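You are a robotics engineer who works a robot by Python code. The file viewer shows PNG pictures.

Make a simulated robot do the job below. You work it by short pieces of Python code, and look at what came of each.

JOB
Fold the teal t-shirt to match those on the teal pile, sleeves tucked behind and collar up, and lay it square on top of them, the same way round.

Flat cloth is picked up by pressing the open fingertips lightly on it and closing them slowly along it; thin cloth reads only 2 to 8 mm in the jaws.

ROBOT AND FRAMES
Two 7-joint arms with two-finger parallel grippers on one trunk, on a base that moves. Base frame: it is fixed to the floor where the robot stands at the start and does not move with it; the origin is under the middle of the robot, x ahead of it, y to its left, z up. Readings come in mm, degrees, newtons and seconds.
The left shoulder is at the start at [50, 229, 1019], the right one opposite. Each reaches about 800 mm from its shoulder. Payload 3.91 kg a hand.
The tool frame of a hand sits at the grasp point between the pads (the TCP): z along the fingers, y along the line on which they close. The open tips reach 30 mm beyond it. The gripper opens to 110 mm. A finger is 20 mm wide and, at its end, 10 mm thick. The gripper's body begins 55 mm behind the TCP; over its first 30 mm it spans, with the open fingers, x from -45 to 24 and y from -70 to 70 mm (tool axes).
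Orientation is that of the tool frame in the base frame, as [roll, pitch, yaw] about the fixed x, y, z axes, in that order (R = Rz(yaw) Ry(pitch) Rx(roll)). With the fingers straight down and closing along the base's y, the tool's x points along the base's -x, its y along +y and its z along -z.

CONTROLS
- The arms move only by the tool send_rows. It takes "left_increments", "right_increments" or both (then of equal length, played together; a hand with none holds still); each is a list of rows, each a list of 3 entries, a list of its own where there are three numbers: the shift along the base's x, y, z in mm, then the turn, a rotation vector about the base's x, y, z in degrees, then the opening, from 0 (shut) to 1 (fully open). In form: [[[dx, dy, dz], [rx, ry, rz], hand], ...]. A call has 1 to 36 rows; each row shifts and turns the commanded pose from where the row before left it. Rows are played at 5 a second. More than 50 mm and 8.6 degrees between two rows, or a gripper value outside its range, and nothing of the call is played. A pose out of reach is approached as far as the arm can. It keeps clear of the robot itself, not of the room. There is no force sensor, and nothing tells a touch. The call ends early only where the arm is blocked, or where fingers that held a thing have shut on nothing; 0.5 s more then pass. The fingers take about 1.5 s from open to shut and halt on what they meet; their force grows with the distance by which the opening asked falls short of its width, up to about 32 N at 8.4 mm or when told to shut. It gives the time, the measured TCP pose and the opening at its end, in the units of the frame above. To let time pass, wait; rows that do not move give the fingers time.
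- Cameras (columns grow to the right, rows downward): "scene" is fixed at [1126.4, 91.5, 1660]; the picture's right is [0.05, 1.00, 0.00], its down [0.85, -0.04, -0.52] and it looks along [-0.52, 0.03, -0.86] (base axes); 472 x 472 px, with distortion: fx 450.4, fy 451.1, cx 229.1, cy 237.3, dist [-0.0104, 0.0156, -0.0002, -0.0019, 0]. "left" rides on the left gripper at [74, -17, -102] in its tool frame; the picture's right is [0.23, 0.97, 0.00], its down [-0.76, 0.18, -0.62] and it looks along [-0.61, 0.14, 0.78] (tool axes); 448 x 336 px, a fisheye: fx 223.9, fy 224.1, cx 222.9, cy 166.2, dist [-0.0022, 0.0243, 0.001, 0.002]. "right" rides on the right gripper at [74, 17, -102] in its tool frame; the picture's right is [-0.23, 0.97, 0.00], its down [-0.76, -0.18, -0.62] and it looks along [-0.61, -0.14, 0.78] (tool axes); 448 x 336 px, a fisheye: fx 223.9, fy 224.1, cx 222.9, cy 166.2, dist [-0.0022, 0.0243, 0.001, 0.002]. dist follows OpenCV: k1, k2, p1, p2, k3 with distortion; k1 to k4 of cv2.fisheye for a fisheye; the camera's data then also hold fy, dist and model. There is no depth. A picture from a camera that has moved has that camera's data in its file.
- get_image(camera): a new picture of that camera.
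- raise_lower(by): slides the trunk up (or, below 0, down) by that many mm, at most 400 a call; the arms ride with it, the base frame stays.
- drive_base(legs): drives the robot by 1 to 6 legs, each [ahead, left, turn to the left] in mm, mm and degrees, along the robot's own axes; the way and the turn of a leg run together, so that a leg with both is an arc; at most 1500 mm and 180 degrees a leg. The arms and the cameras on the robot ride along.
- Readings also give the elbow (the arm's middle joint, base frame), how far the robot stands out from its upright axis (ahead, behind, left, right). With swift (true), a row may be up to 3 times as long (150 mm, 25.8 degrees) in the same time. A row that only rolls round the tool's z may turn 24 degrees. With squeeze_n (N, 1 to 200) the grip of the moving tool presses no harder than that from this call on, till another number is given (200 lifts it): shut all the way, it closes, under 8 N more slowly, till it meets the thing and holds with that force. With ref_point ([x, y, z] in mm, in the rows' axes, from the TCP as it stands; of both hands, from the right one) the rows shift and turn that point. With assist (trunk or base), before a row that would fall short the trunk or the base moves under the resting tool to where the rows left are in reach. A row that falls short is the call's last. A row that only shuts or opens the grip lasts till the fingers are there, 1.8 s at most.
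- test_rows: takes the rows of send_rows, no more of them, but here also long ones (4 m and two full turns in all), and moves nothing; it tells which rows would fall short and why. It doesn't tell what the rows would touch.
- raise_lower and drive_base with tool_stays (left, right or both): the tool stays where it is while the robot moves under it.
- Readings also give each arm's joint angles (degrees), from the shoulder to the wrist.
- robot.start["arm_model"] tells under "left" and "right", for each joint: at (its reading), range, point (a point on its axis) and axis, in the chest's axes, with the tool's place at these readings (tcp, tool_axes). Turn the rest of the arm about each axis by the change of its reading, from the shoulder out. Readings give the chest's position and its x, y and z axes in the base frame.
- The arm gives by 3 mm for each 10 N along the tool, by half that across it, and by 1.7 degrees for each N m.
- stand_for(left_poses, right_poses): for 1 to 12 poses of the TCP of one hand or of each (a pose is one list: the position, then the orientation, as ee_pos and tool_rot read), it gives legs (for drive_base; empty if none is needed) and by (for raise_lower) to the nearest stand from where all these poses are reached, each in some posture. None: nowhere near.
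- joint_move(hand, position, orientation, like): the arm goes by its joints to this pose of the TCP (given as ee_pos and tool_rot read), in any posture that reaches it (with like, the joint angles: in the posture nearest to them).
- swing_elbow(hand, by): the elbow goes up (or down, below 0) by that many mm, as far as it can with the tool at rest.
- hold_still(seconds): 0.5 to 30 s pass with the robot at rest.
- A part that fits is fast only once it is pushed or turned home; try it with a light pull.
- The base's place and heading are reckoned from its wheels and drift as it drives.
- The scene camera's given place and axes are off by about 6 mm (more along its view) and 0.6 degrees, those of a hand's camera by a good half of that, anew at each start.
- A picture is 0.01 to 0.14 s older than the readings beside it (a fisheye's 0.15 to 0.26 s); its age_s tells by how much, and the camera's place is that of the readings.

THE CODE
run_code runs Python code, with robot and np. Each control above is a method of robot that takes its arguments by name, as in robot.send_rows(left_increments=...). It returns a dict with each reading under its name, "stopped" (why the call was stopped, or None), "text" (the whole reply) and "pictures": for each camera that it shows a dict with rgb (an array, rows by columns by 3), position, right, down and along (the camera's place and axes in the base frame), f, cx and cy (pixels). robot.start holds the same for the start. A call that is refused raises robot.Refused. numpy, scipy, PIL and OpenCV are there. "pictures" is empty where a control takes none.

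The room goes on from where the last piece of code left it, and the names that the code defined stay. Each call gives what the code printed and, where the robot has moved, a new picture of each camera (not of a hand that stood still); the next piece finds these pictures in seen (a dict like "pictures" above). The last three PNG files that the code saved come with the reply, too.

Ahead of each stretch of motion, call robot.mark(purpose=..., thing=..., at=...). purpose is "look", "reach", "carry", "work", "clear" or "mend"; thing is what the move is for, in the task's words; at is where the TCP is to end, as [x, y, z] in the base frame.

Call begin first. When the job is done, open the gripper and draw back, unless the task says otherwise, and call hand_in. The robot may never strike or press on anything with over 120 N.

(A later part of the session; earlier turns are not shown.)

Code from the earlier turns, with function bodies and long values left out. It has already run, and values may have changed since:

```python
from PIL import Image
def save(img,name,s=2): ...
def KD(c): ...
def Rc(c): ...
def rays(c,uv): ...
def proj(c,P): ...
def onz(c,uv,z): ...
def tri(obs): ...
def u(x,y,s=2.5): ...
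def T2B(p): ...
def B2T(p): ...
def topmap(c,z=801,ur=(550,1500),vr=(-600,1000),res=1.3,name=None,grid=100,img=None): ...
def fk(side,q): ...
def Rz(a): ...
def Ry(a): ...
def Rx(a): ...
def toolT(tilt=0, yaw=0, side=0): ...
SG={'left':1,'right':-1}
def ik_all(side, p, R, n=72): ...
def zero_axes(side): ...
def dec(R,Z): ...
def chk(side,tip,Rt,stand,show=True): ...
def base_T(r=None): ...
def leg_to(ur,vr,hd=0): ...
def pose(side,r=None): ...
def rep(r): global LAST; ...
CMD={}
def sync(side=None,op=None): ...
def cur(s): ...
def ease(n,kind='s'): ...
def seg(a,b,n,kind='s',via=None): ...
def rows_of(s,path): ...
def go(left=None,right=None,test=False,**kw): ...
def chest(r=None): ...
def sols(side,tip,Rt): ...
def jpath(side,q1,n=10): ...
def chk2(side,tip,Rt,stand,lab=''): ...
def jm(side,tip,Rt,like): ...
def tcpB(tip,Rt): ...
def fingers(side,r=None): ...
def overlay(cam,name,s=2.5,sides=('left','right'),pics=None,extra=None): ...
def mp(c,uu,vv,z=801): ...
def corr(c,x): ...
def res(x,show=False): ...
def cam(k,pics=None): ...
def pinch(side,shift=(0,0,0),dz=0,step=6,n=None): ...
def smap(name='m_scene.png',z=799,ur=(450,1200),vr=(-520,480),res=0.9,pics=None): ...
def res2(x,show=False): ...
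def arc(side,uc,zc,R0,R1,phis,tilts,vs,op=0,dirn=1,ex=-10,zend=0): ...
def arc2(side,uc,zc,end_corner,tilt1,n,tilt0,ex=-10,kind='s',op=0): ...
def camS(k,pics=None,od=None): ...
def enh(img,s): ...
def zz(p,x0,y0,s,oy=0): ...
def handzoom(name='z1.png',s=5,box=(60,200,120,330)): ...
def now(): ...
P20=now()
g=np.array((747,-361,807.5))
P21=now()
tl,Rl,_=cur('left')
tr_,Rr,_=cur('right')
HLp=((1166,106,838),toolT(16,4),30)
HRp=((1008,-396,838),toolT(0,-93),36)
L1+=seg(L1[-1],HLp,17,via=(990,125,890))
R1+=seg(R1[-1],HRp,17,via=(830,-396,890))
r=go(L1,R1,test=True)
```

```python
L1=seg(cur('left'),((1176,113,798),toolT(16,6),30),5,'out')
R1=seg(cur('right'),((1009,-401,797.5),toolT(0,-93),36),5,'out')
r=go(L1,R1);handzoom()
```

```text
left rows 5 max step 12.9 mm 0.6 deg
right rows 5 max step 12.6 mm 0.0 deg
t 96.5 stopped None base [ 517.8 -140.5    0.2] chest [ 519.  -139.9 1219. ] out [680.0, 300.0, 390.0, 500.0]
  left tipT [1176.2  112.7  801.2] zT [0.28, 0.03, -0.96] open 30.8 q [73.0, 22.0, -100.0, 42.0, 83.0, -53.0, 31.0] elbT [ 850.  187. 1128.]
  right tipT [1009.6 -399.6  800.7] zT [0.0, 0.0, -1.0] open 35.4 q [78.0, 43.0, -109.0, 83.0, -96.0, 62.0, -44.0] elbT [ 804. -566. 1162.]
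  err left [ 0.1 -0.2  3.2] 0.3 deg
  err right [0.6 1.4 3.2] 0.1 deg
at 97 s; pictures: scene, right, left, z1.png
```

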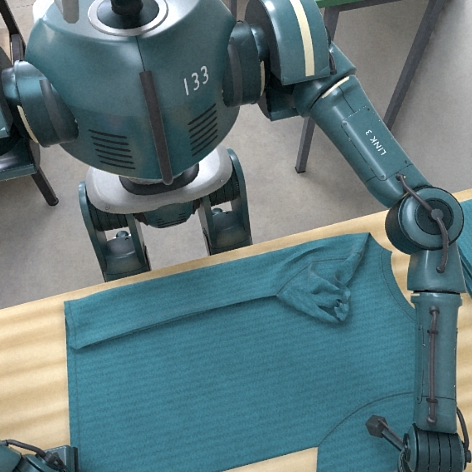

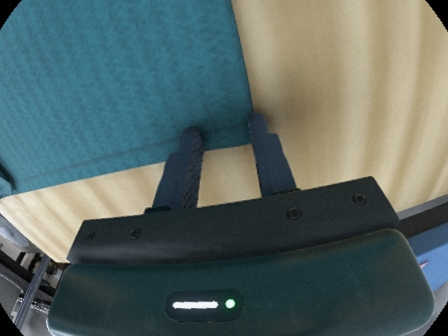

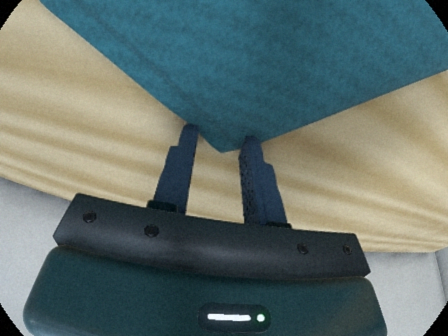

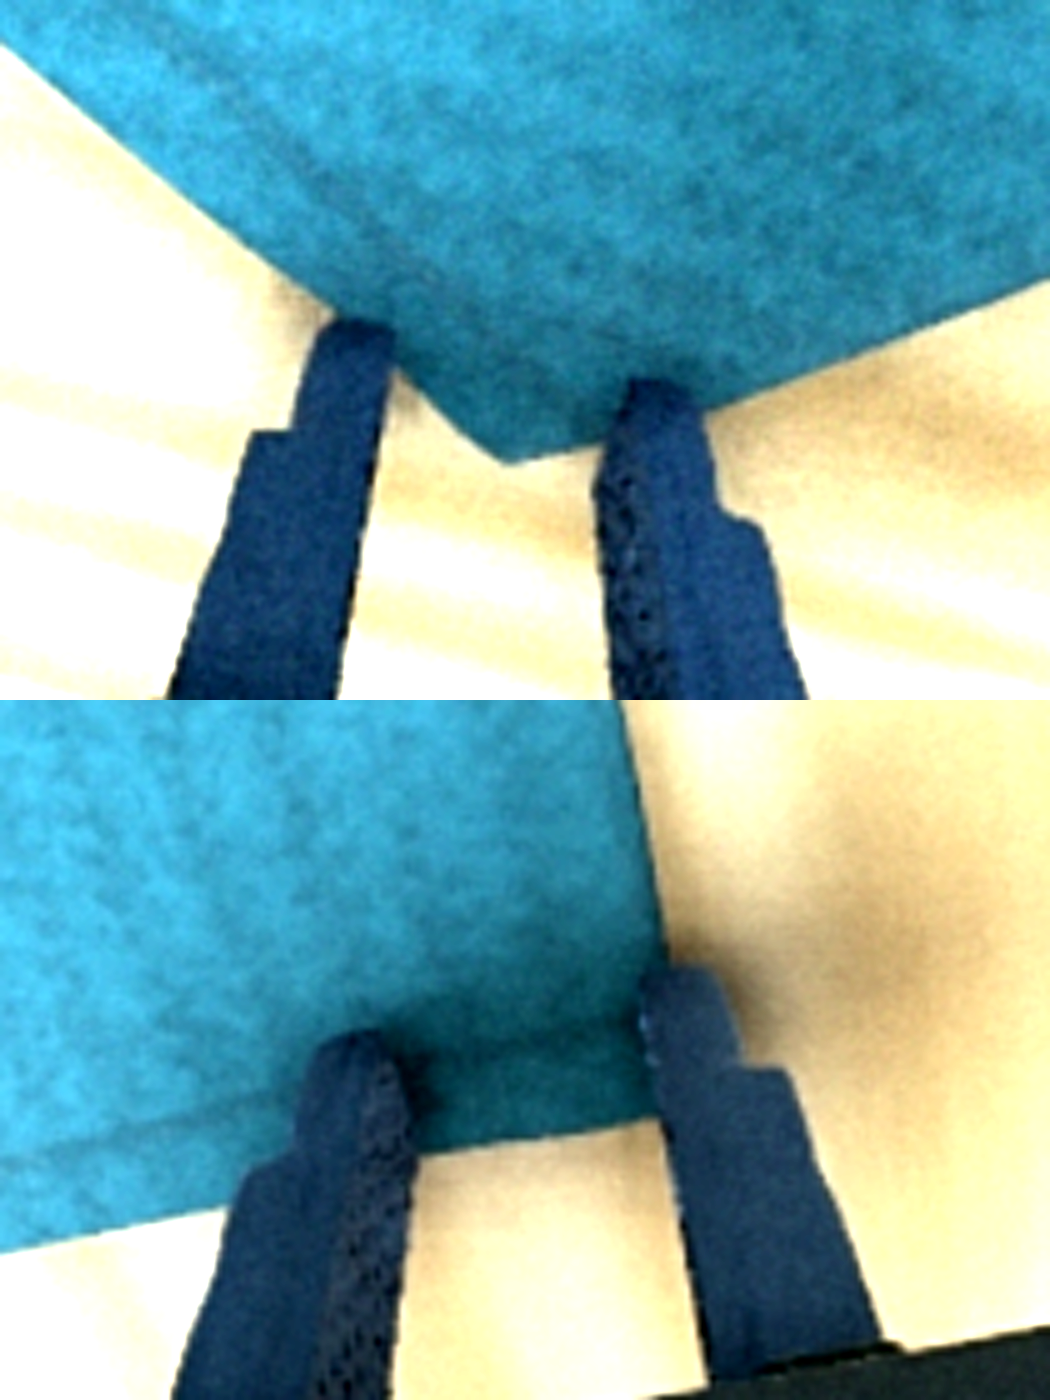

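```python
L1=pinch('left',step=4,n=9);R1=pinch('right',shift=(-14,0.7,0),step=4.5,n=9)
print([round(p[2]) for p in L1],[round(p[2]) for p in R1])
L1+=seg(L1[-1],((1170,114,835),toolT(18,5),0),4,'in')
R1+=seg(R1[-1],((994,-400,814),toolT(0,-93,4),0),4,'in')
r=go(L1,R1);handzoom()
```

```text
[26, 22, 18, 14, 0, 0, 0, 0, 0] [32, 27, 22, 18, 14, 0, 0, 0, 0]
left rows 13 max step 14.3 mm 0.9 deg
right rows 13 max step 6.4 mm 1.5 deg
t 99.6 stopped None base [ 517.8 -140.5    0.2] chest [ 520.1 -140.1 1219.4] out [670.0, 300.0, 420.0, 520.0]
  left tipT [1170.1  114.3  834.6] zT [0.31, 0.03, -0.95] open 3.5 q [77.0, 28.0, -101.0, 55.0, 78.0, -54.0, 38.0] elbT [ 844.  219. 1151.]
  right tipT [ 994.3 -399.5  813.8] zT [0.06, 0.0, -1.0] open 4.8 q [80.0, 47.0, -111.0, 92.0, -102.0, 60.0, -37.0] elbT [ 790. -584. 1175.]
  err left [ 0.   0.3 -0.4] 0.2 deg
  err right [ 0.4  0.3 -0.2] 0.4 deg
at 100 s; pictures: scene, right, left, z1.png
```

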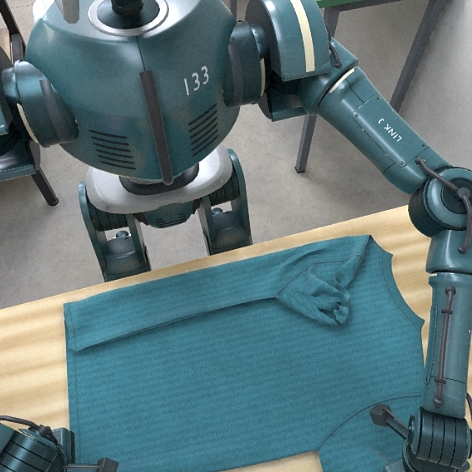

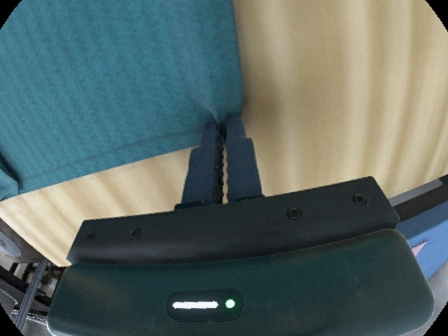

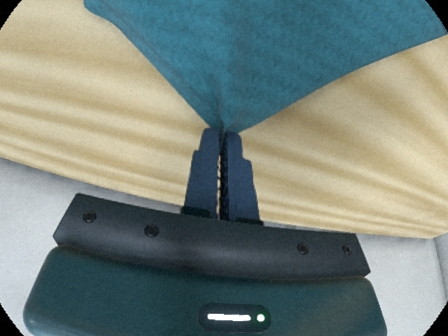

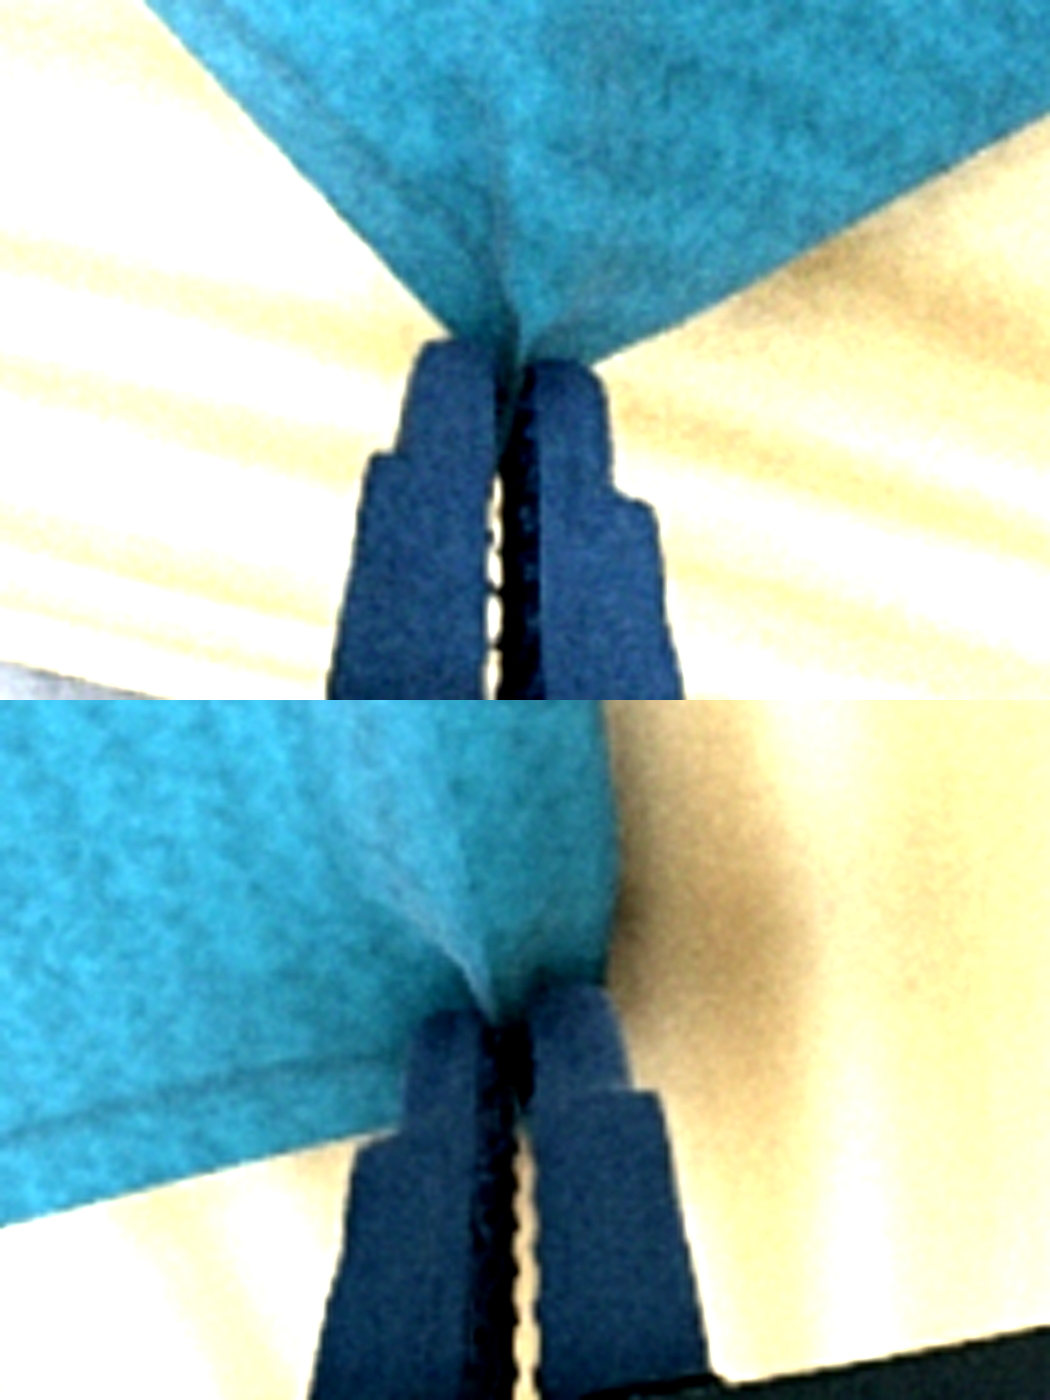

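```python
P23=dict(seen)
smap(z=802,ur=(600,1150),vr=(-480,400),res=0.75,pics=P23);
def arc3(side,uc,zc,end_pt,n,Rf,off,kind='s',op=0,rmid=None):
    t,Rt,_=cur(side);c0=t+Rt@np.array(off,float);c1=np.array(end_pt,float)
    a0=np.arctan2(c0[2]-zc,c0[0]-uc);a1=np.arctan2(c1[2]-zc,c1[0]-uc)
    r0=np.hypot(c0[2]-zc,c0[0]-uc);r1=np.hypot(c1[2]-zc,c1[0]-uc);out=[]
    for e in ease(n,kind):
        a=a0+(a1-a0)*e
        r=r0+(r1-r0)*e if rmid is None else np.interp(e,[0,.5,1],[r0,rmid,r1]);Rt=Rf(e)
        c=np.array([uc+r*np.cos(a),c0[1]+(c1[1]-c0[1])*e,zc+r*np.sin(a)])
        out.append((c-Rt@np.array(off,float),Rt,op))
    return out
L1=arc3('left',952,804,(768,130,838),26,lambda e:toolT(18+(54-18)*e**1.5,5*(1-e)),(10,0,0),rmid=196)
R1=arc3('right',931,804,(882,-396,819),26,lambda e:toolT(0,-93,4+41*e),(0,0,0),rmid=56)
print(L1[-1][0],R1[-1][0])
r=go(L1,R1,test=True)
for tr in (200,260):
    chk2('left',*L1[-1][:2],(520,-140,0,tr));chk2('right',*R1[-1][:2],(520,-140,0,tr))
```

```text
[773.9 130.  846.1] [ 882. -396.  819.]
left rows 26 max step 28.5 mm 2.1 deg
right rows 26 max step 8.5 mm 2.0 deg
left hand would fall short: row 15, 16, 17, 18, 19, 20, 21, 22, 23, 24 (row 15: joint 4 at its end (1 is at the shoulder); short by 4.0 mm and 0.0 degrees; another posture of the arm reaches the last pose; with assist the robot looks for a place from which the rows are in reach)
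right hand would fall short: row 19, 20, 21, 22, 23, 24, 25, 26 (row 19: joint 5 at its end (1 is at the shoulder); short by 7.0 mm and 2.0 degrees; another posture of the arm reaches the last pose; with assist the robot looks for a place from which the rows are in reach)
 left [774. 130. 846.] d=249 | m=4 [-61, -2, 11, 140, 24, -26, -19] | m=4 [-61, -2, 11, 140, -156, 26, 161]
 right [ 882. -396.  819.] d=291 | m=13 [-31, 1, 4, 131, 2, -55, 91] | none
 left [774. 130. 846.] d=308 | m=17 [-48, 52, -26, 127, -57, -44, 95] | m=17 [-48, 52, -26, 127, 123, 44, -85]
 right [ 882. -396.  819.] d=343 | m=25 [-24, 38, -24, 119, -16, -49, 146] | m=4 [17, 61, -78, 119, 160, 60, 7]
at 100 s; pictures: scene, m_scene.png
```

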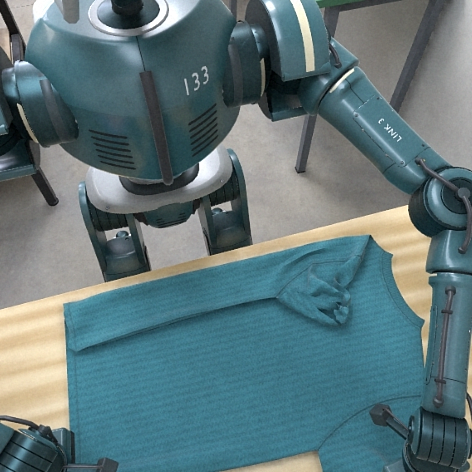

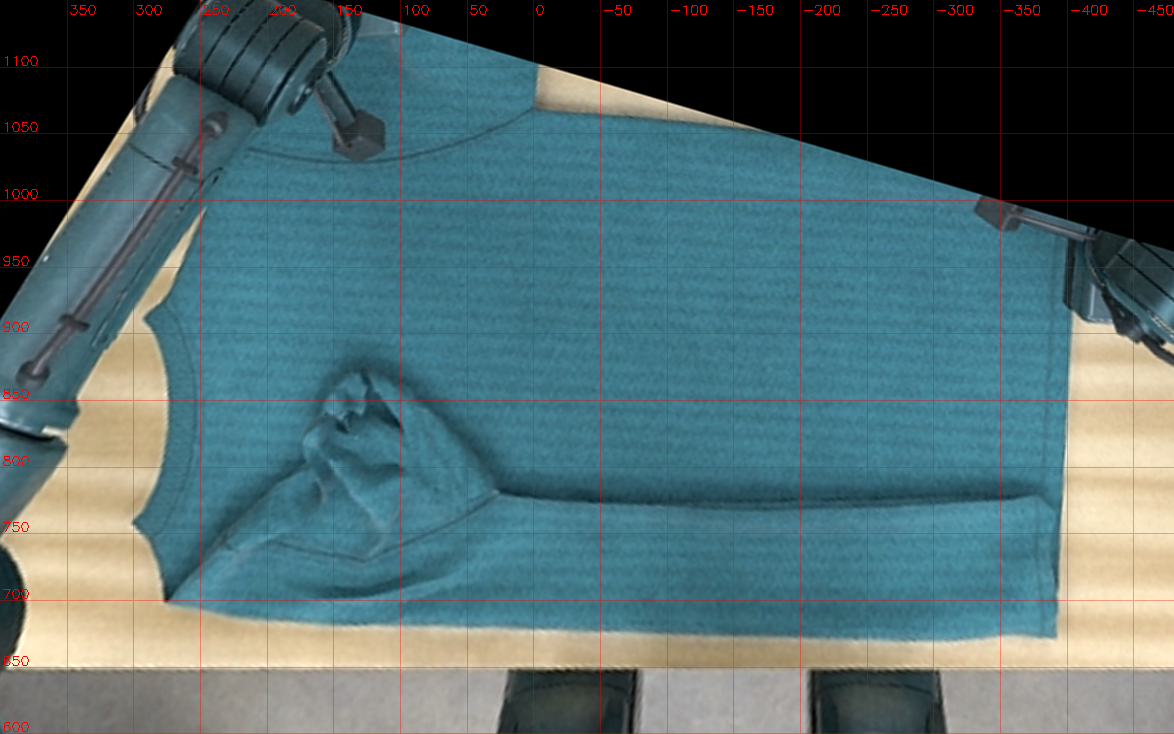

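```python
for st in [(400,-140,0,200),(400,-250,0,200),(380,-200,-20,200),(350,-170,-20,200)]:
    print(st)
    for i in (12,18,25):
        chk2('left',*L1[i][:2],st);chk2('right',*R1[i][:2],st)
print('hem fold')
for st in [(390,-170,-20,200),(400,-200,-25,200),(430,-230,-10,200)]:
    print(st)
    chk2('left',(905,-378,805),toolT(0,-2),st,'pick');chk2('right',(692,-370,805),toolT(0,-2),st,'pick')
    chk2('left',(910,-228,995),toolT(0,-2,-25),st,'up');chk2('right',(697,-220,995),toolT(0,-2,-25),st,'up')
    st=(st[0]+14,st[1]+360,st[2],st[3])
    chk2('left',(928,240,835),toolT(0,-2,-45),st,'end');chk2('right',(715,248,835),toolT(0,-2,-45),st,'end')
    chk2('left',(915,-40,805),toolT(0,-2,15),st,'B');chk2('right',(702,-32,805),toolT(0,-2,15),st,'B')
```

```text
(400, -140, 0, 200)
 left [ 965.  122. 1005.] d=405 | m=39 [81, 55, -83, 105, 60, -72, 56] | m=39 [81, 55, -83, 105, -120, 72, -124]
 right [ 935. -398.  860.] d=425 | m=37 [37, 44, -47, 99, 39, -78, 134] | m=39 [81, 51, -107, 99, -125, 55, -24]
 left [826. 126. 948.] d=254 | m=6 [-3, 3, 7, 138, 6, -93, -2] | m=6 [5, 57, -23, 138, -158, 77, -127]
 right [ 897. -397.  845.] d=374 | m=32 [17, 45, -37, 112, 20, -71, 138] | m=11 [73, 57, -109, 112, -153, 55, -4]
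 left [774. 130. 846.] d=287 | m=12 [-33, 1, 8, 132, 12, -45, -8] | m=11 [52, 71, -113, 132, 153, 65, -70]
 right [ 882. -396.  819.] d=370 | m=31 [4, 41, -31, 113, 4, -60, 140] | none
(400, -250, 0, 200)
 left [ 965.  122. 1005.] d=427 | m=45 [71, 66, -70, 99, 65, -68, 37] | m=33 [99, 67, -106, 99, -108, 57, -139]
 right [ 935. -398.  860.] d=433 | m=29 [41, 29, -54, 97, 30, -86, 143] | m=37 [80, 35, -106, 97, -127, 63, -11]
 left [826. 126. 948.] d=291 | m=13 [-3, 13, 27, 131, 27, -91, -10] | m=13 [-20, 51, 16, 131, -142, 68, -155]
 right [ 897. -397.  845.] d=384 | m=33 [19, 24, -40, 110, 5, -82, 137] | m=16 [90, 31, -130, 110, -148, 59, 22]
 left [774. 130. 846.] d=322 | m=20 [-30, 8, 28, 124, 40, -49, -25] | m=20 [-25, 0, 33, 124, -139, 55, 147]
 right [ 882. -396.  819.] d=380 | m=33 [7, 22, -38, 111, -10, -70, 138] | m=3 [-8, -20, -3, 111, 161, 58, -91]
(380, -200, -20, 200)
 left [ 965.  122. 1005.] d=368 | m=31 [-10, 70, 19, 113, 56, -81, 38] | m=31 [-14, 74, 21, 113, -122, 78, -140]
 right [ 935. -398.  860.] d=522 | m=34 [66, 11, -83, 70, 50, -67, 136] | m=34 [72, 11, -92, 70, -124, 62, -40]
 left [826. 126. 948.] d=239 | m=3 [-21, 10, 48, 141, 31, -87, -3] | m=3 [-35, 23, 44, 141, -145, 76, -167]
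 right [ 897. -397.  845.] d=465 | m=37 [42, 15, -62, 89, 19, -70, 135] | m=25 [84, 15, -119, 89, -139, 48, -4]
 left [774. 130. 846.] d=292 | m=13 [-50, 1, 36, 131, 35, -34, -10] | m=13 [-41, -9, 43, 131, -137, 43, 153]
 right [ 882. -396.  819.] d=452 | m=38 [28, 15, -55, 92, 3, -61, 133] | m=4 [91, 5, -142, 92, -160, 45, 35]
(350, -170, -20, 200)
 left [ 965.  122. 1005.] d=389 | m=36 [14, 73, -7, 108, 56, -79, 42] | m=36 [17, 77, -13, 108, -122, 76, -135]
 right [ 935. -398.  860.] d=549 | m=32 [73, 9, -92, 60, 61, -58, 131] | m=32 [73, 9, -92, 60, -119, 58, -49]
 left [826. 126. 948.] d=249 | m=4 [-15, 11, 39, 140, 23, -89, 1] | m=4 [-23, 22, 35, 140, -153, 83, -166]
 right [ 897. -397.  845.] d=490 | m=39 [49, 17, -66, 81, 26, -64, 133] | m=29 [82, 16, -115, 81, -135, 44, -15]
 left [774. 130. 846.] d=291 | m=13 [-43, 3, 30, 131, 23, -38, -1] | m=12 [-36, -9, 37, 131, -149, 44, 160]
 right [ 882. -396.  819.] d=476 | m=39 [35, 17, -58, 85, 9, -56, 133] | m=6 [85, 13, -131, 85, -158, 41, 18]
hem fold
(390, -170, -20, 200)
pick left [ 905 -378  805] d=595 | m=15 [68, -8, -88, 34, 74, -75, 62] | m=15 [68, -8, -88, 34, -106, 75, -118]
pick right [ 692 -370  805] d=387 | m=35 [75, 29, -110, 109, 67, -69, 69] | m=35 [75, 29, -110, 109, -113, 69, -111]
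up left [ 910 -228  995] d=431 | m=46 [86, 46, -89, 98, 96, -65, 68] | m=46 [86, 46, -89, 98, -84, 65, -112]
up right [ 697 -220  995] d=439 | m=10 [98, -13, -100, 96, 96, -103, 89] | m=10 [98, -13, -100, 96, -84, 103, -91]
end left [928 240 835] d=464 | m=55 [23, 51, -36, 89, 95, -59, 24] | m=17 [20, 48, -30, 89, -89, 62, -155]
end right [715 248 835] d=610 | none | none
B left [915 -40 805] d=651 | none | none
B right [702 -32 805] d=387 | m=35 [74, 41, -109, 109, 77, -54, 52] | m=35 [74, 41, -109, 109, -103, 54, -128]
(400, -200, -25, 200)
pick left [ 905 -378  805] d=550 | m=33 [67, 10, -88, 59, 72, -77, 74] | m=33 [67, 10, -88, 59, -108, 77, -106]
pick right [ 692 -370  805] d=399 | m=38 [72, 20, -107, 106, 66, -73, 70] | m=38 [72, 20, -107, 106, -114, 73, -110]
up left [ 910 -228  995] d=391 | m=36 [61, 56, -57, 108, 86, -79, 69] | m=36 [61, 56, -57, 108, -94, 79, -111]
up right [ 697 -220  995] d=464 | m=1 [90, -22, -94, 89, 89, -111, 88] | m=1 [90, -22, -94, 89, -91, 111, -92]
end left [928 240 835] d=444 | m=50 [2, 52, -11, 94, 92, -64, 22] | m=15 [87, -6, 132, 94, 112, 92, 106]
end right [715 248 835] d=635 | none | none
B left [915 -40 805] d=604 | m=11 [69, -12, -92, 25, 71, -86, 64] | m=11 [69, -12, -92, 25, -109, 86, -116]
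B right [702 -32 805] d=394 | m=37 [71, 33, -106, 107, 74, -58, 54] | m=37 [71, 33, -106, 107, -106, 58, -126]
(430, -230, -10, 200)
pick left [ 905 -378  805] d=566 | m=17 [66, -6, -88, 52, 68, -78, 68] | m=17 [66, -6, -88, 52, -112, 78, -112]
pick right [ 692 -370  805] d=332 | m=22 [81, 27, -123, 122, 61, -64, 96] | m=22 [81, 27, -123, 122, -119, 64, -84]
up left [ 910 -228  995] d=413 | m=42 [79, 42, -80, 102, 93, -71, 66] | m=42 [79, 42, -80, 102, -87, 71, -114]
up right [ 697 -220  995] d=427 | m=9 [94, -14, -97, 99, 99, -106, 105] | m=9 [94, -14, -97, 99, -81, 106, -75]
end left [928 240 835] d=464 | m=55 [33, 53, -51, 89, 102, -57, 19] | m=12 [22, 45, -32, 89, -89, 68, -160]
end right [715 248 835] d=618 | none | none
B left [915 -40 805] d=618 | none | none
B right [702 -32 805] d=319 | m=19 [81, 43, -126, 125, 60, -46, 83] | m=19 [81, 43, -126, 125, -120, 46, -97]
at 100 s; pictures: none, as the robot has not moved
```

```python
R1=arc3('right',931,804,(882,-396,816),26,lambda e:toolT(0,-93,4+28*e),(0,0,0),rmid=56)
for st in [(410,-270,-12,200),(420,-300,-5,200),(400,-260,-15,200)]:
    print(st)
    for i in (12,16,19,22,25):
        chk2('left',*L1[i][:2],st)
    for i in (12,19,25): chk2('right',*R1[i][:2],st)
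    chk2('left',(905,-378,805),toolT(0,-2),st,'pick');chk2('right',(692,-370,805),toolT(0,-2),st,'pick')
    chk2('left',(910,-258,965),toolT(0,-2,0),st,'up');chk2('right',(697,-250,965),toolT(0,-2,0),st,'up')
    st=(st[0]+16,st[1]+430,st[2],st[3])
    chk2('left',(928,240,835),toolT(0,-2,-25),st,'end');chk2('right',(715,248,835),toolT(0,-2,-25),st,'end')
```

```text
(410, -270, -12, 200)
 left [ 965.  122. 1005.] d=388 | m=35 [-2, 71, 12, 109, 60, -77, 29] | m=28 [-34, 87, 31, 109, -111, 63, -144]
 left [864. 125. 977.] d=291 | m=13 [-5, 21, 45, 131, 35, -100, -7] | m=13 [-40, 50, 46, 131, -129, 71, -157]
 left [812. 127. 932.] d=270 | m=9 [-25, 11, 51, 135, 42, -79, -13] | m=9 [158, 51, 128, 135, 139, 45, -17]
 left [784. 129. 884.] d=289 | m=13 [-39, 6, 47, 131, 48, -56, -21] | m=13 [149, 65, 127, 131, 132, 58, -23]
 left [774. 130. 846.] d=320 | m=20 [-45, 5, 42, 124, 54, -40, -29] | m=20 [-45, 5, 42, 124, -126, 40, 151]
 right [ 933. -398.  860.] d=491 | m=30 [56, 13, -70, 81, 42, -84, 142] | m=38 [69, 15, -88, 81, -125, 74, -30]
 right [ 892. -397.  839.] d=438 | m=30 [37, 15, -59, 96, 19, -85, 140] | m=32 [82, 17, -115, 96, -132, 60, -1]
 right [ 882. -396.  816.] d=431 | m=34 [26, 12, -52, 98, 6, -81, 135] | m=22 [84, 14, -125, 98, -141, 56, 13]
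pick left [ 905 -378  805] d=548 | m=28 [68, 5, -91, 60, 72, -77, 68] | m=28 [68, 5, -91, 60, -108, 77, -112]
pick right [ 692 -370  805] d=367 | m=30 [74, 20, -114, 114, 64, -71, 91] | m=30 [74, 20, -114, 114, -116, 71, -89]
up left [ 910 -258  965] d=452 | m=38 [97, 29, -106, 92, 96, -77, 71] | m=38 [97, 29, -106, 92, -84, 77, -109]
up right [ 697 -250  965] d=384 | m=23 [86, 0, -93, 110, 85, -88, 100] | m=23 [86, 0, -93, 110, -95, 88, -80]
end left [928 240 835] d=450 | m=51 [50, 49, -68, 93, 82, -63, 45] | m=38 [61, 51, -84, 93, -91, 56, -134]
end right [715 248 835] d=540 | none | none
(420, -300, -5, 200)
 left [ 965.  122. 1005.] d=412 | m=41 [25, 73, -18, 103, 64, -73, 26] | m=24 [91, 83, -96, 103, -107, 59, -148]
 left [864. 125. 977.] d=316 | m=19 [-4, 29, 36, 125, 40, -95, -3] | m=19 [-45, 65, 42, 125, -124, 61, -153]
 left [812. 127. 932.] d=293 | m=14 [-18, 15, 46, 130, 43, -81, -16] | m=14 [111, 11, 132, 130, 136, 78, 30]
 left [784. 129. 884.] d=309 | m=17 [-32, 10, 45, 127, 49, -61, -25] | m=17 [-15, -4, 56, 127, -135, 77, 139]
 left [774. 130. 846.] d=337 | m=23 [-37, 9, 41, 121, 56, -46, -33] | m=23 [-37, 9, 41, 121, -124, 46, 147]
 right [ 933. -398.  860.] d=463 | m=24 [52, 18, -66, 89, 38, -88, 148] | m=44 [77, 21, -100, 89, -120, 70, -16]
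 right [ 892. -397.  839.] d=414 | m=25 [32, 17, -55, 102, 14, -90, 144] | m=30 [83, 21, -117, 102, -134, 64, 8]
 right [ 882. -396.  816.] d=409 | m=31 [14, 8, -41, 104, -5, -84, 130] | m=20 [85, 16, -127, 104, -143, 62, 22]
pick left [ 905 -378  805] d=549 | m=24 [66, 1, -90, 60, 69, -78, 64] | m=24 [66, 1, -90, 60, -111, 78, -116]
pick right [ 692 -370  805] d=350 | m=26 [78, 19, -119, 118, 63, -68, 104] | m=26 [78, 19, -119, 118, -117, 68, -76]
up left [ 910 -258  965] d=459 | m=38 [99, 24, -109, 90, 99, -75, 67] | m=38 [99, 24, -109, 90, -81, 75, -113]
up right [ 697 -250  965] d=377 | m=24 [86, 1, -94, 111, 85, -88, 108] | m=24 [86, 1, -94, 111, -95, 88, -72]
end left [928 240 835] d=464 | m=55 [62, 45, -83, 89, 90, -59, 40] | m=32 [62, 45, -83, 89, -90, 59, -140]
end right [715 248 835] d=543 | none | none
(400, -260, -15, 200)
 left [ 965.  122. 1005.] d=385 | m=35 [-11, 72, 21, 109, 60, -77, 30] | m=28 [-38, 82, 38, 109, -113, 66, -144]
 left [864. 125. 977.] d=288 | m=13 [-7, 21, 48, 131, 35, -100, -6] | m=13 [-38, 46, 48, 131, -130, 75, -159]
 left [812. 127. 932.] d=266 | m=8 [-27, 10, 53, 136, 42, -78, -11] | m=8 [-57, 34, 48, 136, -137, 52, -161]
 left [784. 129. 884.] d=286 | m=12 [-41, 5, 48, 132, 47, -54, -19] | m=12 [150, 66, 125, 132, 132, 60, -22]
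 left [774. 130. 846.] d=317 | m=19 [-47, 4, 43, 125, 53, -38, -26] | m=19 [-41, -2, 47, 125, -126, 45, 146]
 right [ 933. -398.  860.] d=509 | m=33 [60, 10, -74, 75, 45, -80, 139] | m=34 [72, 11, -92, 75, -121, 70, -33]
 right [ 892. -397.  839.] d=455 | m=32 [42, 13, -63, 91, 23, -82, 140] | m=33 [81, 14, -114, 91, -130, 58, -7]
 right [ 882. -396.  816.] d=447 | m=35 [31, 12, -56, 94, 9, -78, 135] | m=23 [84, 12, -124, 94, -139, 54, 8]
pick left [ 905 -378  805] d=550 | m=29 [68, 6, -92, 59, 73, -76, 68] | m=29 [68, 6, -92, 59, -107, 76, -112]
pick right [ 692 -370  805] d=381 | m=34 [75, 19, -113, 110, 65, -71, 86] | m=34 [75, 19, -113, 110, -115, 71, -94]
up left [ 910 -258  965] d=454 | m=39 [98, 31, -108, 92, 97, -76, 72] | m=39 [98, 31, -108, 92, -83, 76, -108]
up right [ 697 -250  965] d=394 | m=22 [82, -1, -90, 107, 82, -92, 95] | m=22 [82, -1, -90, 107, -98, 92, -85]
end left [928 240 835] d=450 | m=51 [50, 51, -68, 93, 83, -62, 46] | m=38 [61, 53, -84, 93, -91, 54, -134]
end right [715 248 835] d=544 | none | none
at 100 s; pictures: none, as the robot has not moved
```

```python
L1=arc3('left',952,804,(768,130,838),26,lambda e:toolT(18-14*np.sin(np.pi*min(1,e*1.15))*(1-e)+(54-18)*e**3,5*(1-e)),(10,0,0),rmid=196)
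st=(410,-245,-8,200)
for i in (11,14,16,19,22,25): chk2('left',*L1[i][:2],st)
LA=arc3('left',952,804,(958,122,1000),13,lambda e:toolT(18-10*e,5-3*e),(10,0,0))
RA=arc3('right',931,804,(933,-398,860),13,lambda e:toolT(0,-93,4+10*e),(0,0,0))
robot.mark(purpose='work',thing='teal t-shirt (fold far side)',at=tcpB((774,130,846),toolT(54)))
r=go(LA,RA,test=True)
if 'short' not in r['text']:
    go(LA,RA);P24=now()
    lg=leg_to(408,-245,-8);print(lg)
    r=rep(robot.drive_base(legs=[lg],tool_stays='both'))
    for s in SG: print(s,B2T(pose(s)[0]-CMD[s][0]))
    sync();P25=now()
    kw=dict(z=797,ur=(580,1150),vr=(-600,500),res=1.0,grid=50)
    for k in ('left','right'):
        a=topmap(cam(k,P24),**kw);b=topmap(cam(k,P25),**kw)
        Image.fromarray(np.vstack([a,b])).save(f'm_{k}.png')
```

```text
left [ 994.  121. 1001.] d=473 | m=42 [101, 67, -105, 86, 88, -73, 30] | m=22 [109, 66, -116, 86, -89, 70, -150]
 left [913. 124. 996.] d=373 | m=32 [18, 76, -12, 112, 68, -83, 35] | m=31 [76, 86, -79, 112, -105, 71, -141]
 left [865. 125. 976.] d=314 | m=18 [-9, 52, 23, 126, 51, -94, 24] | m=18 [-12, 56, 23, 126, -127, 90, -153]
 left [813. 127. 931.] d=266 | m=8 [-14, 13, 40, 136, 32, -93, -9] | m=8 [-35, 38, 34, 136, -139, 74, -163]
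 left [785. 129. 883.] d=275 | m=10 [-32, 6, 39, 134, 38, -64, -16] | m=10 [-54, 36, 30, 134, -151, 43, -157]
 left [774. 130. 846.] d=307 | m=17 [-41, 5, 35, 127, 45, -42, -24] | m=17 [-33, -5, 42, 127, -133, 52, 143]
left rows 13 max step 27.8 mm 1.0 deg
right rows 13 max step 8.6 mm 1.0 deg
every row is in reach
left rows 13 max step 27.8 mm 1.0 deg
right rows 13 max step 8.6 mm 1.0 deg
t 102.7 stopped None base [ 517.8 -140.5    0.2] chest [ 520.3 -139.8 1218.4] out [480.0, 300.0, 550.0, 560.0]
  left tipT [ 967.7  122.5 1001.5] zT [0.14, 0.01, -0.99] open 3.5 q [99.0, 60.0, -100.0, 114.0, 86.0, -81.0, 56.0] elbT [ 741.  348. 1241.]
  right tipT [ 933.1 -397.5  859.3] zT [0.24, -0.01, -0.97] open 4.8 q [84.0, 61.0, -112.0, 119.0, -122.0, 62.0, -19.0] elbT [ 736. -631. 1192.]
  err left [-0.4  0.1  0.1] 0.4 deg
  err right [ 0.1  0.4 -0.7] 0.2 deg
[-102.5572447950589, -111.79179192273027, -8.2]
t 107.6 stopped None base [ 412.9 -242.9   -8.1] chest [ 414.5 -241.2 1219. ] out [580.0, 300.0, 570.0, 390.0]
  left tipT [ 972.4  125.4 1000.7] zT [0.14, 0.01, -0.99] open 3.5 q [98.0, 69.0, -101.0, 87.0, 89.0, -80.0, 29.0] elbT [ 664.  239. 1234.]
  right tipT [ 937.7 -394.2  859.8] zT [0.24, -0.01, -0.97] open 4.8 q [82.0, 22.0, -106.0, 83.0, -109.0, 64.0, -26.0] elbT [ 706. -612. 1174.]
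left [ 4.5  3.  -0.7]
right [ 4.6  3.9 -0.2]
at 108 s; pictures: scene, right, left, m_left.png, m_right.png
```

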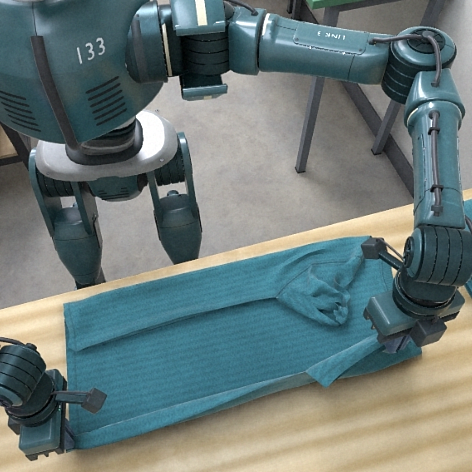

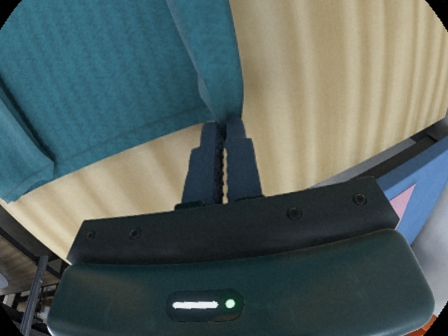

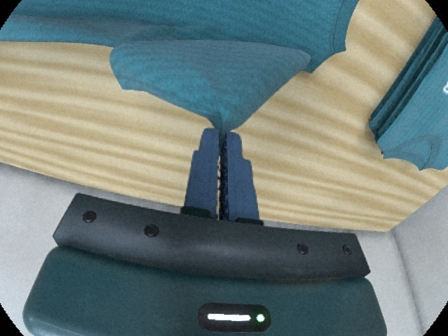

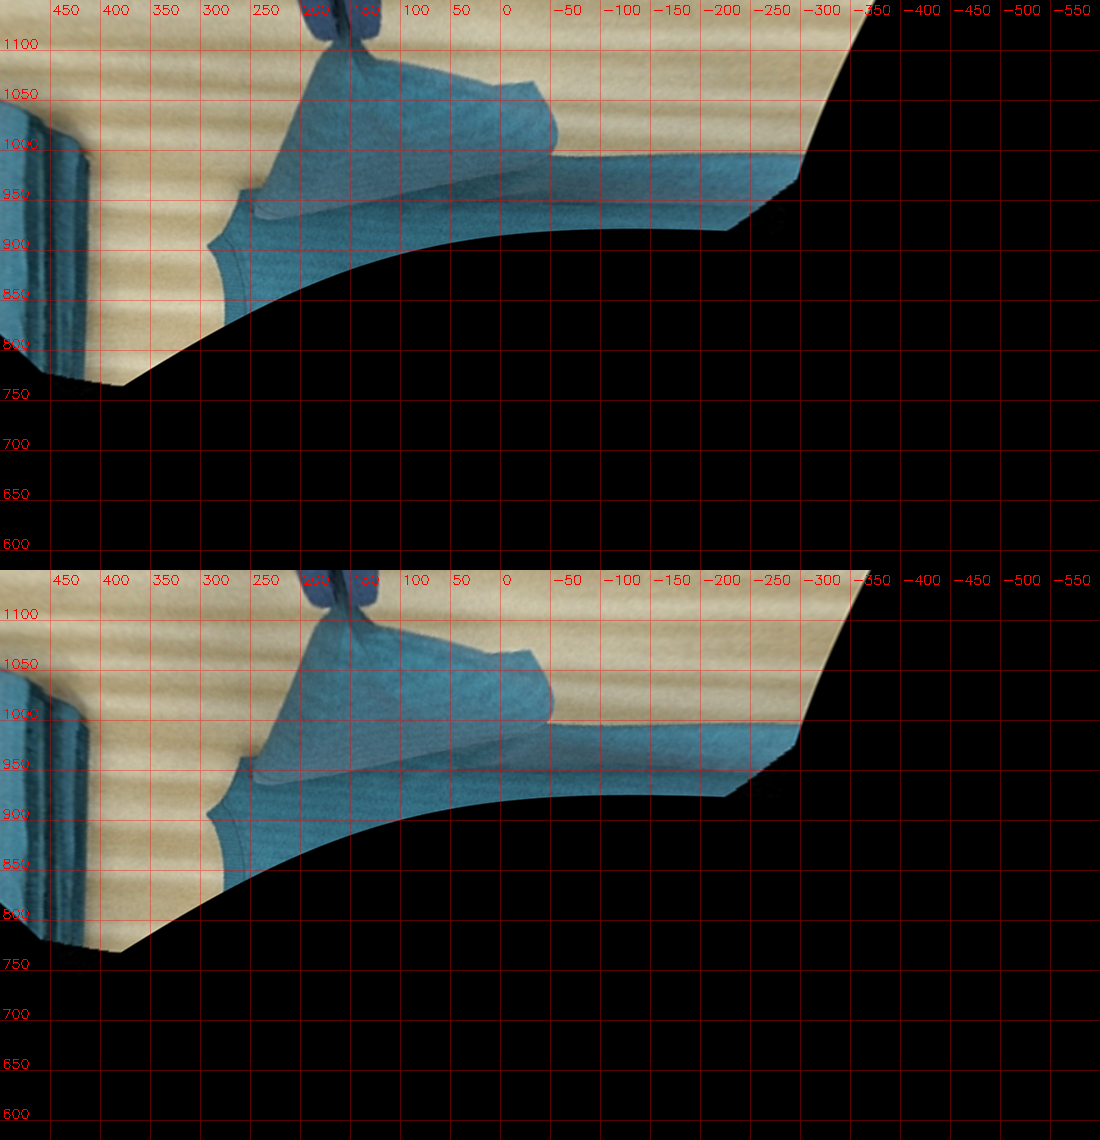

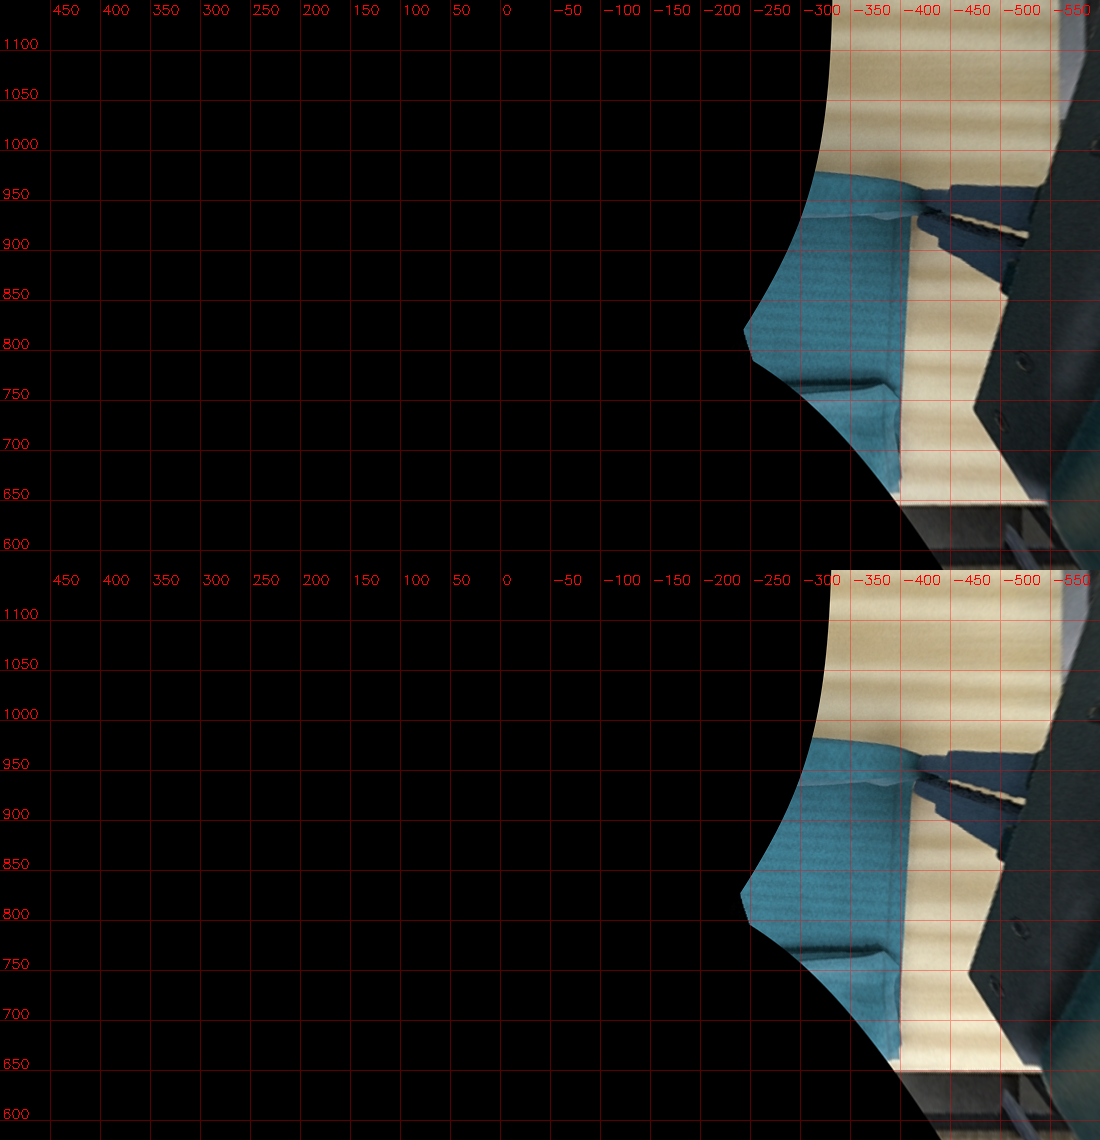

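```python
OD=np.array([-9.,-2,0])
LB=arc3('left',954,804,(782,130,842),16,lambda e:toolT(8+(52-8)*e**2.2,2*(1-e)),(10,0,0))
RB=arc3('right',933,804,(890,-397,818),16,lambda e:toolT(0,-93,14+22*e),(0,0,0))
r=go(LB,RB,test=True)
if 'short' not in r['text']:
    go(LB,RB);P26=now()
    smap(z=804,ur=(600,1100),vr=(-480,400),res=0.75,pics=P26)
    handzoom('z1.png',box=(0,200,0,448),s=2.6)
```

```text
left rows 16 max step 22.2 mm 4.9 deg
right rows 16 max step 6.4 mm 1.8 deg
every row is in reach
left rows 16 max step 22.2 mm 4.9 deg
right rows 16 max step 6.4 mm 1.8 deg
t 111.8 stopped None base [ 412.7 -243.    -8.2] chest [ 414.2 -241.5 1218.5] out [510.0, 300.0, 600.0, 430.0]
  left tipT [787.8 129.6 849.5] zT [0.78, -0.0, -0.62] open 2.2 q [84.0, 102.0, -145.0, 128.0, -37.0, -41.0, 117.0] elbT [ 488.  289. 1208.]
  right tipT [ 889.2 -396.5  818.3] zT [0.59, -0.03, -0.81] open 4.6 q [74.0, 29.0, -114.0, 104.0, -154.0, 63.0, 7.0] elbT [ 677. -645. 1132.]
  err left [-0.3 -0.4 -0.2] 0.4 deg
  err right [-0.8  0.4  0.3] 0.2 deg
at 112 s; pictures: scene, right, left, m_scene.png, z1.png
```

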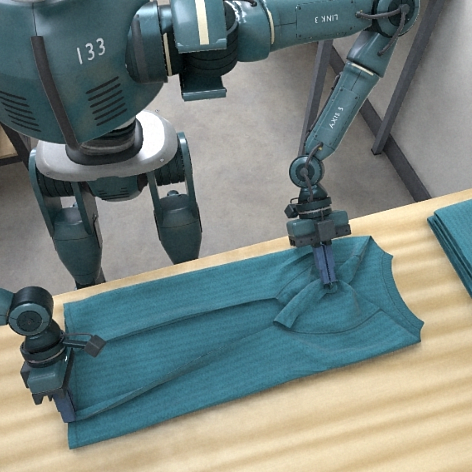

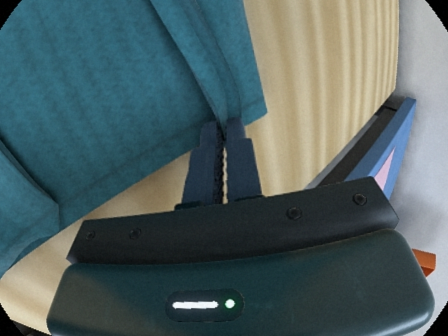

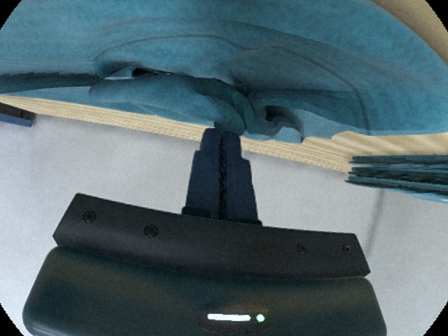

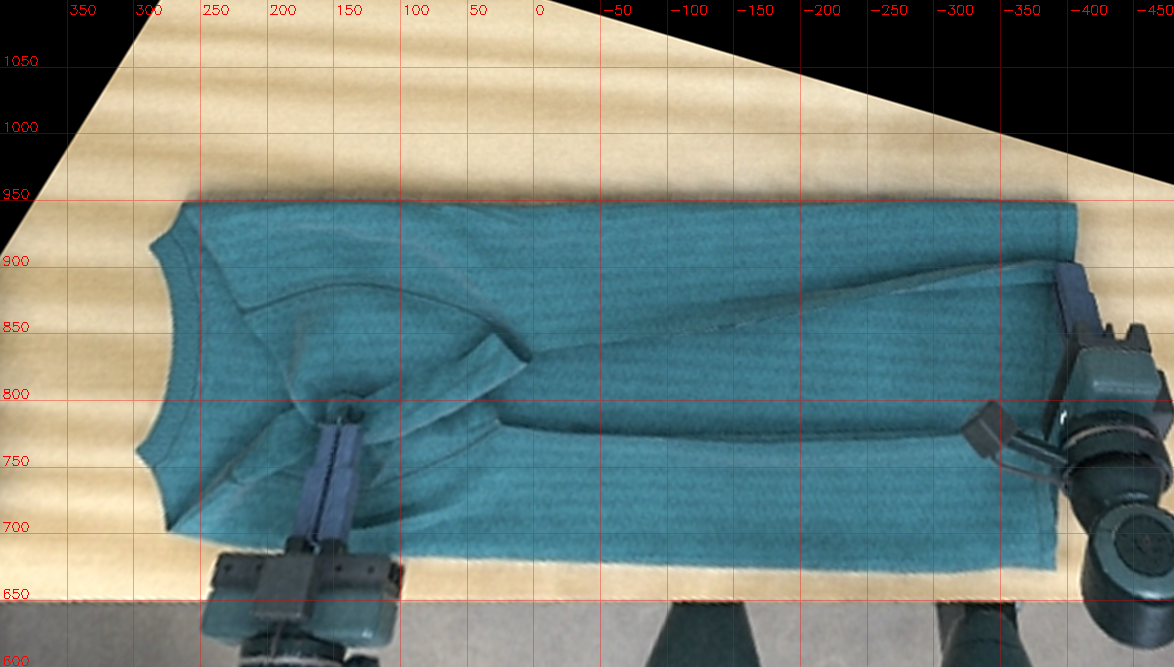

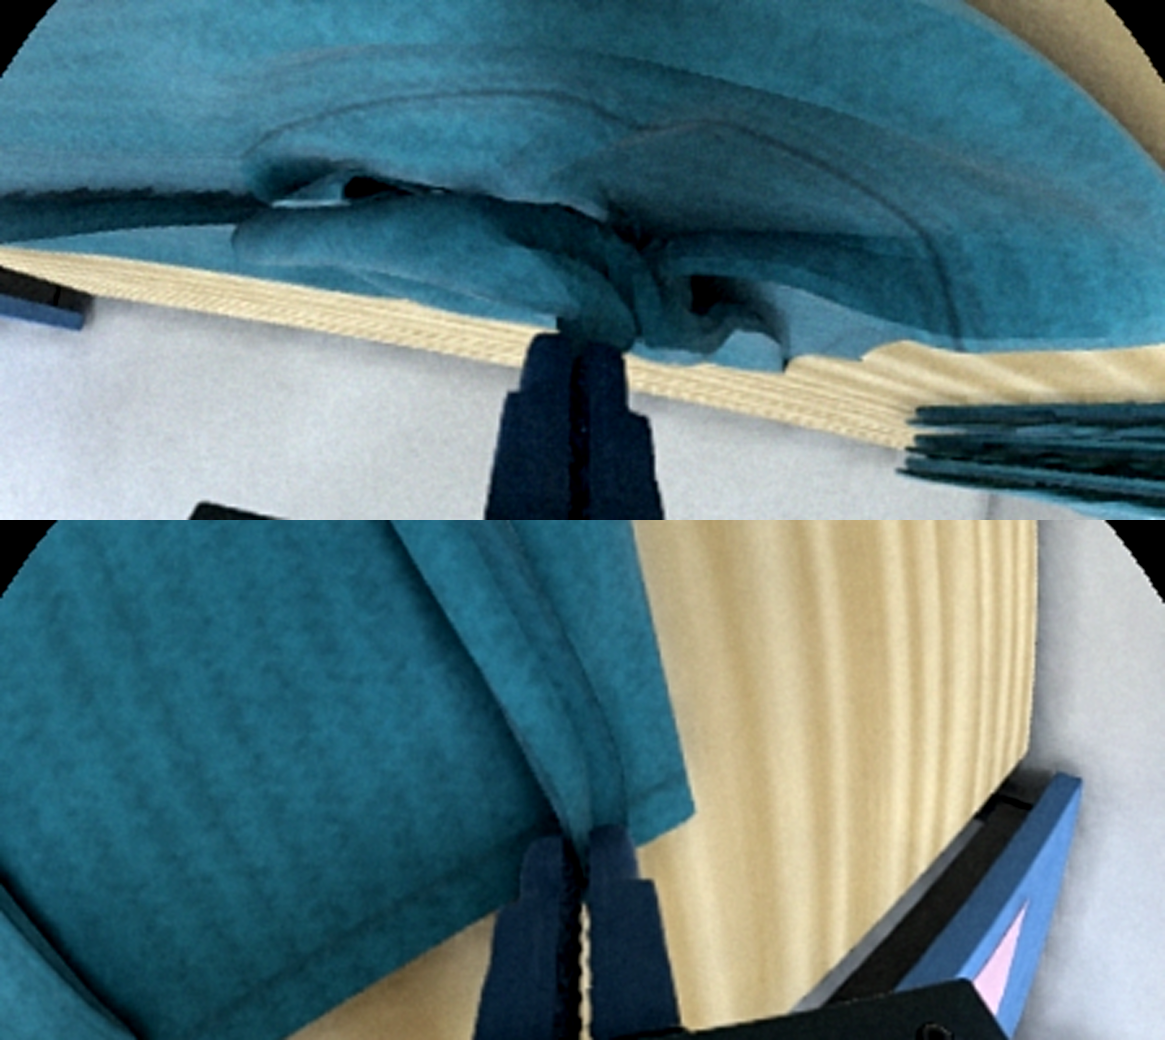

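```python
LA=arc3('left',950,804,(968,126,986),11,lambda e:toolT(52-20*e),(10,0,0))
sv=dict(CMD);CMD['left']=rows_of('left',LA)[1]
LB=arc3('left',957,804,(818,131,842),12,lambda e:toolT(32+22*e),(10,0,0))
CMD.update(sv)
L1=LA+LB
robot.mark(purpose='mend',thing='teal t-shirt (far fold line)',at=tcpB(*L1[-1][:2]))
r=go(L1,None,test=True)
if 'short' not in r['text']:
    go(L1,None);P27=now()
    smap(z=804,ur=(600,1100),vr=(-480,400),res=0.75,pics=P27)
    Image.fromarray(enh(P27['scene']['rgb'][225:390,240:440],6)).save('z1.png')
```

```text
left rows 23 max step 31.2 mm 2.3 deg
every row is in reach
left rows 23 max step 31.2 mm 2.3 deg
t 116.9 stopped None base [ 412.7 -243.    -8.2] chest [ 414.2 -241.4 1218.9] out [510.0, 300.0, 600.0, 430.0]
  left tipT [823.3 130.3 849.3] zT [0.81, 0.0, -0.59] open 2.2 q [61.0, 94.0, -122.0, 124.0, -37.0, -44.0, 124.0] elbT [ 534.  286. 1211.]
  right tipT [ 889.4 -397.2  818.2] zT [0.59, -0.03, -0.81] open 4.6 q [74.0, 29.0, -114.0, 104.0, -154.0, 63.0, 7.0] elbT [ 677. -645. 1133.]
  err left [-0.6 -0.7 -0.7] 0.2 deg
at 117 s; pictures: scene, left, m_scene.png, z1.png
```

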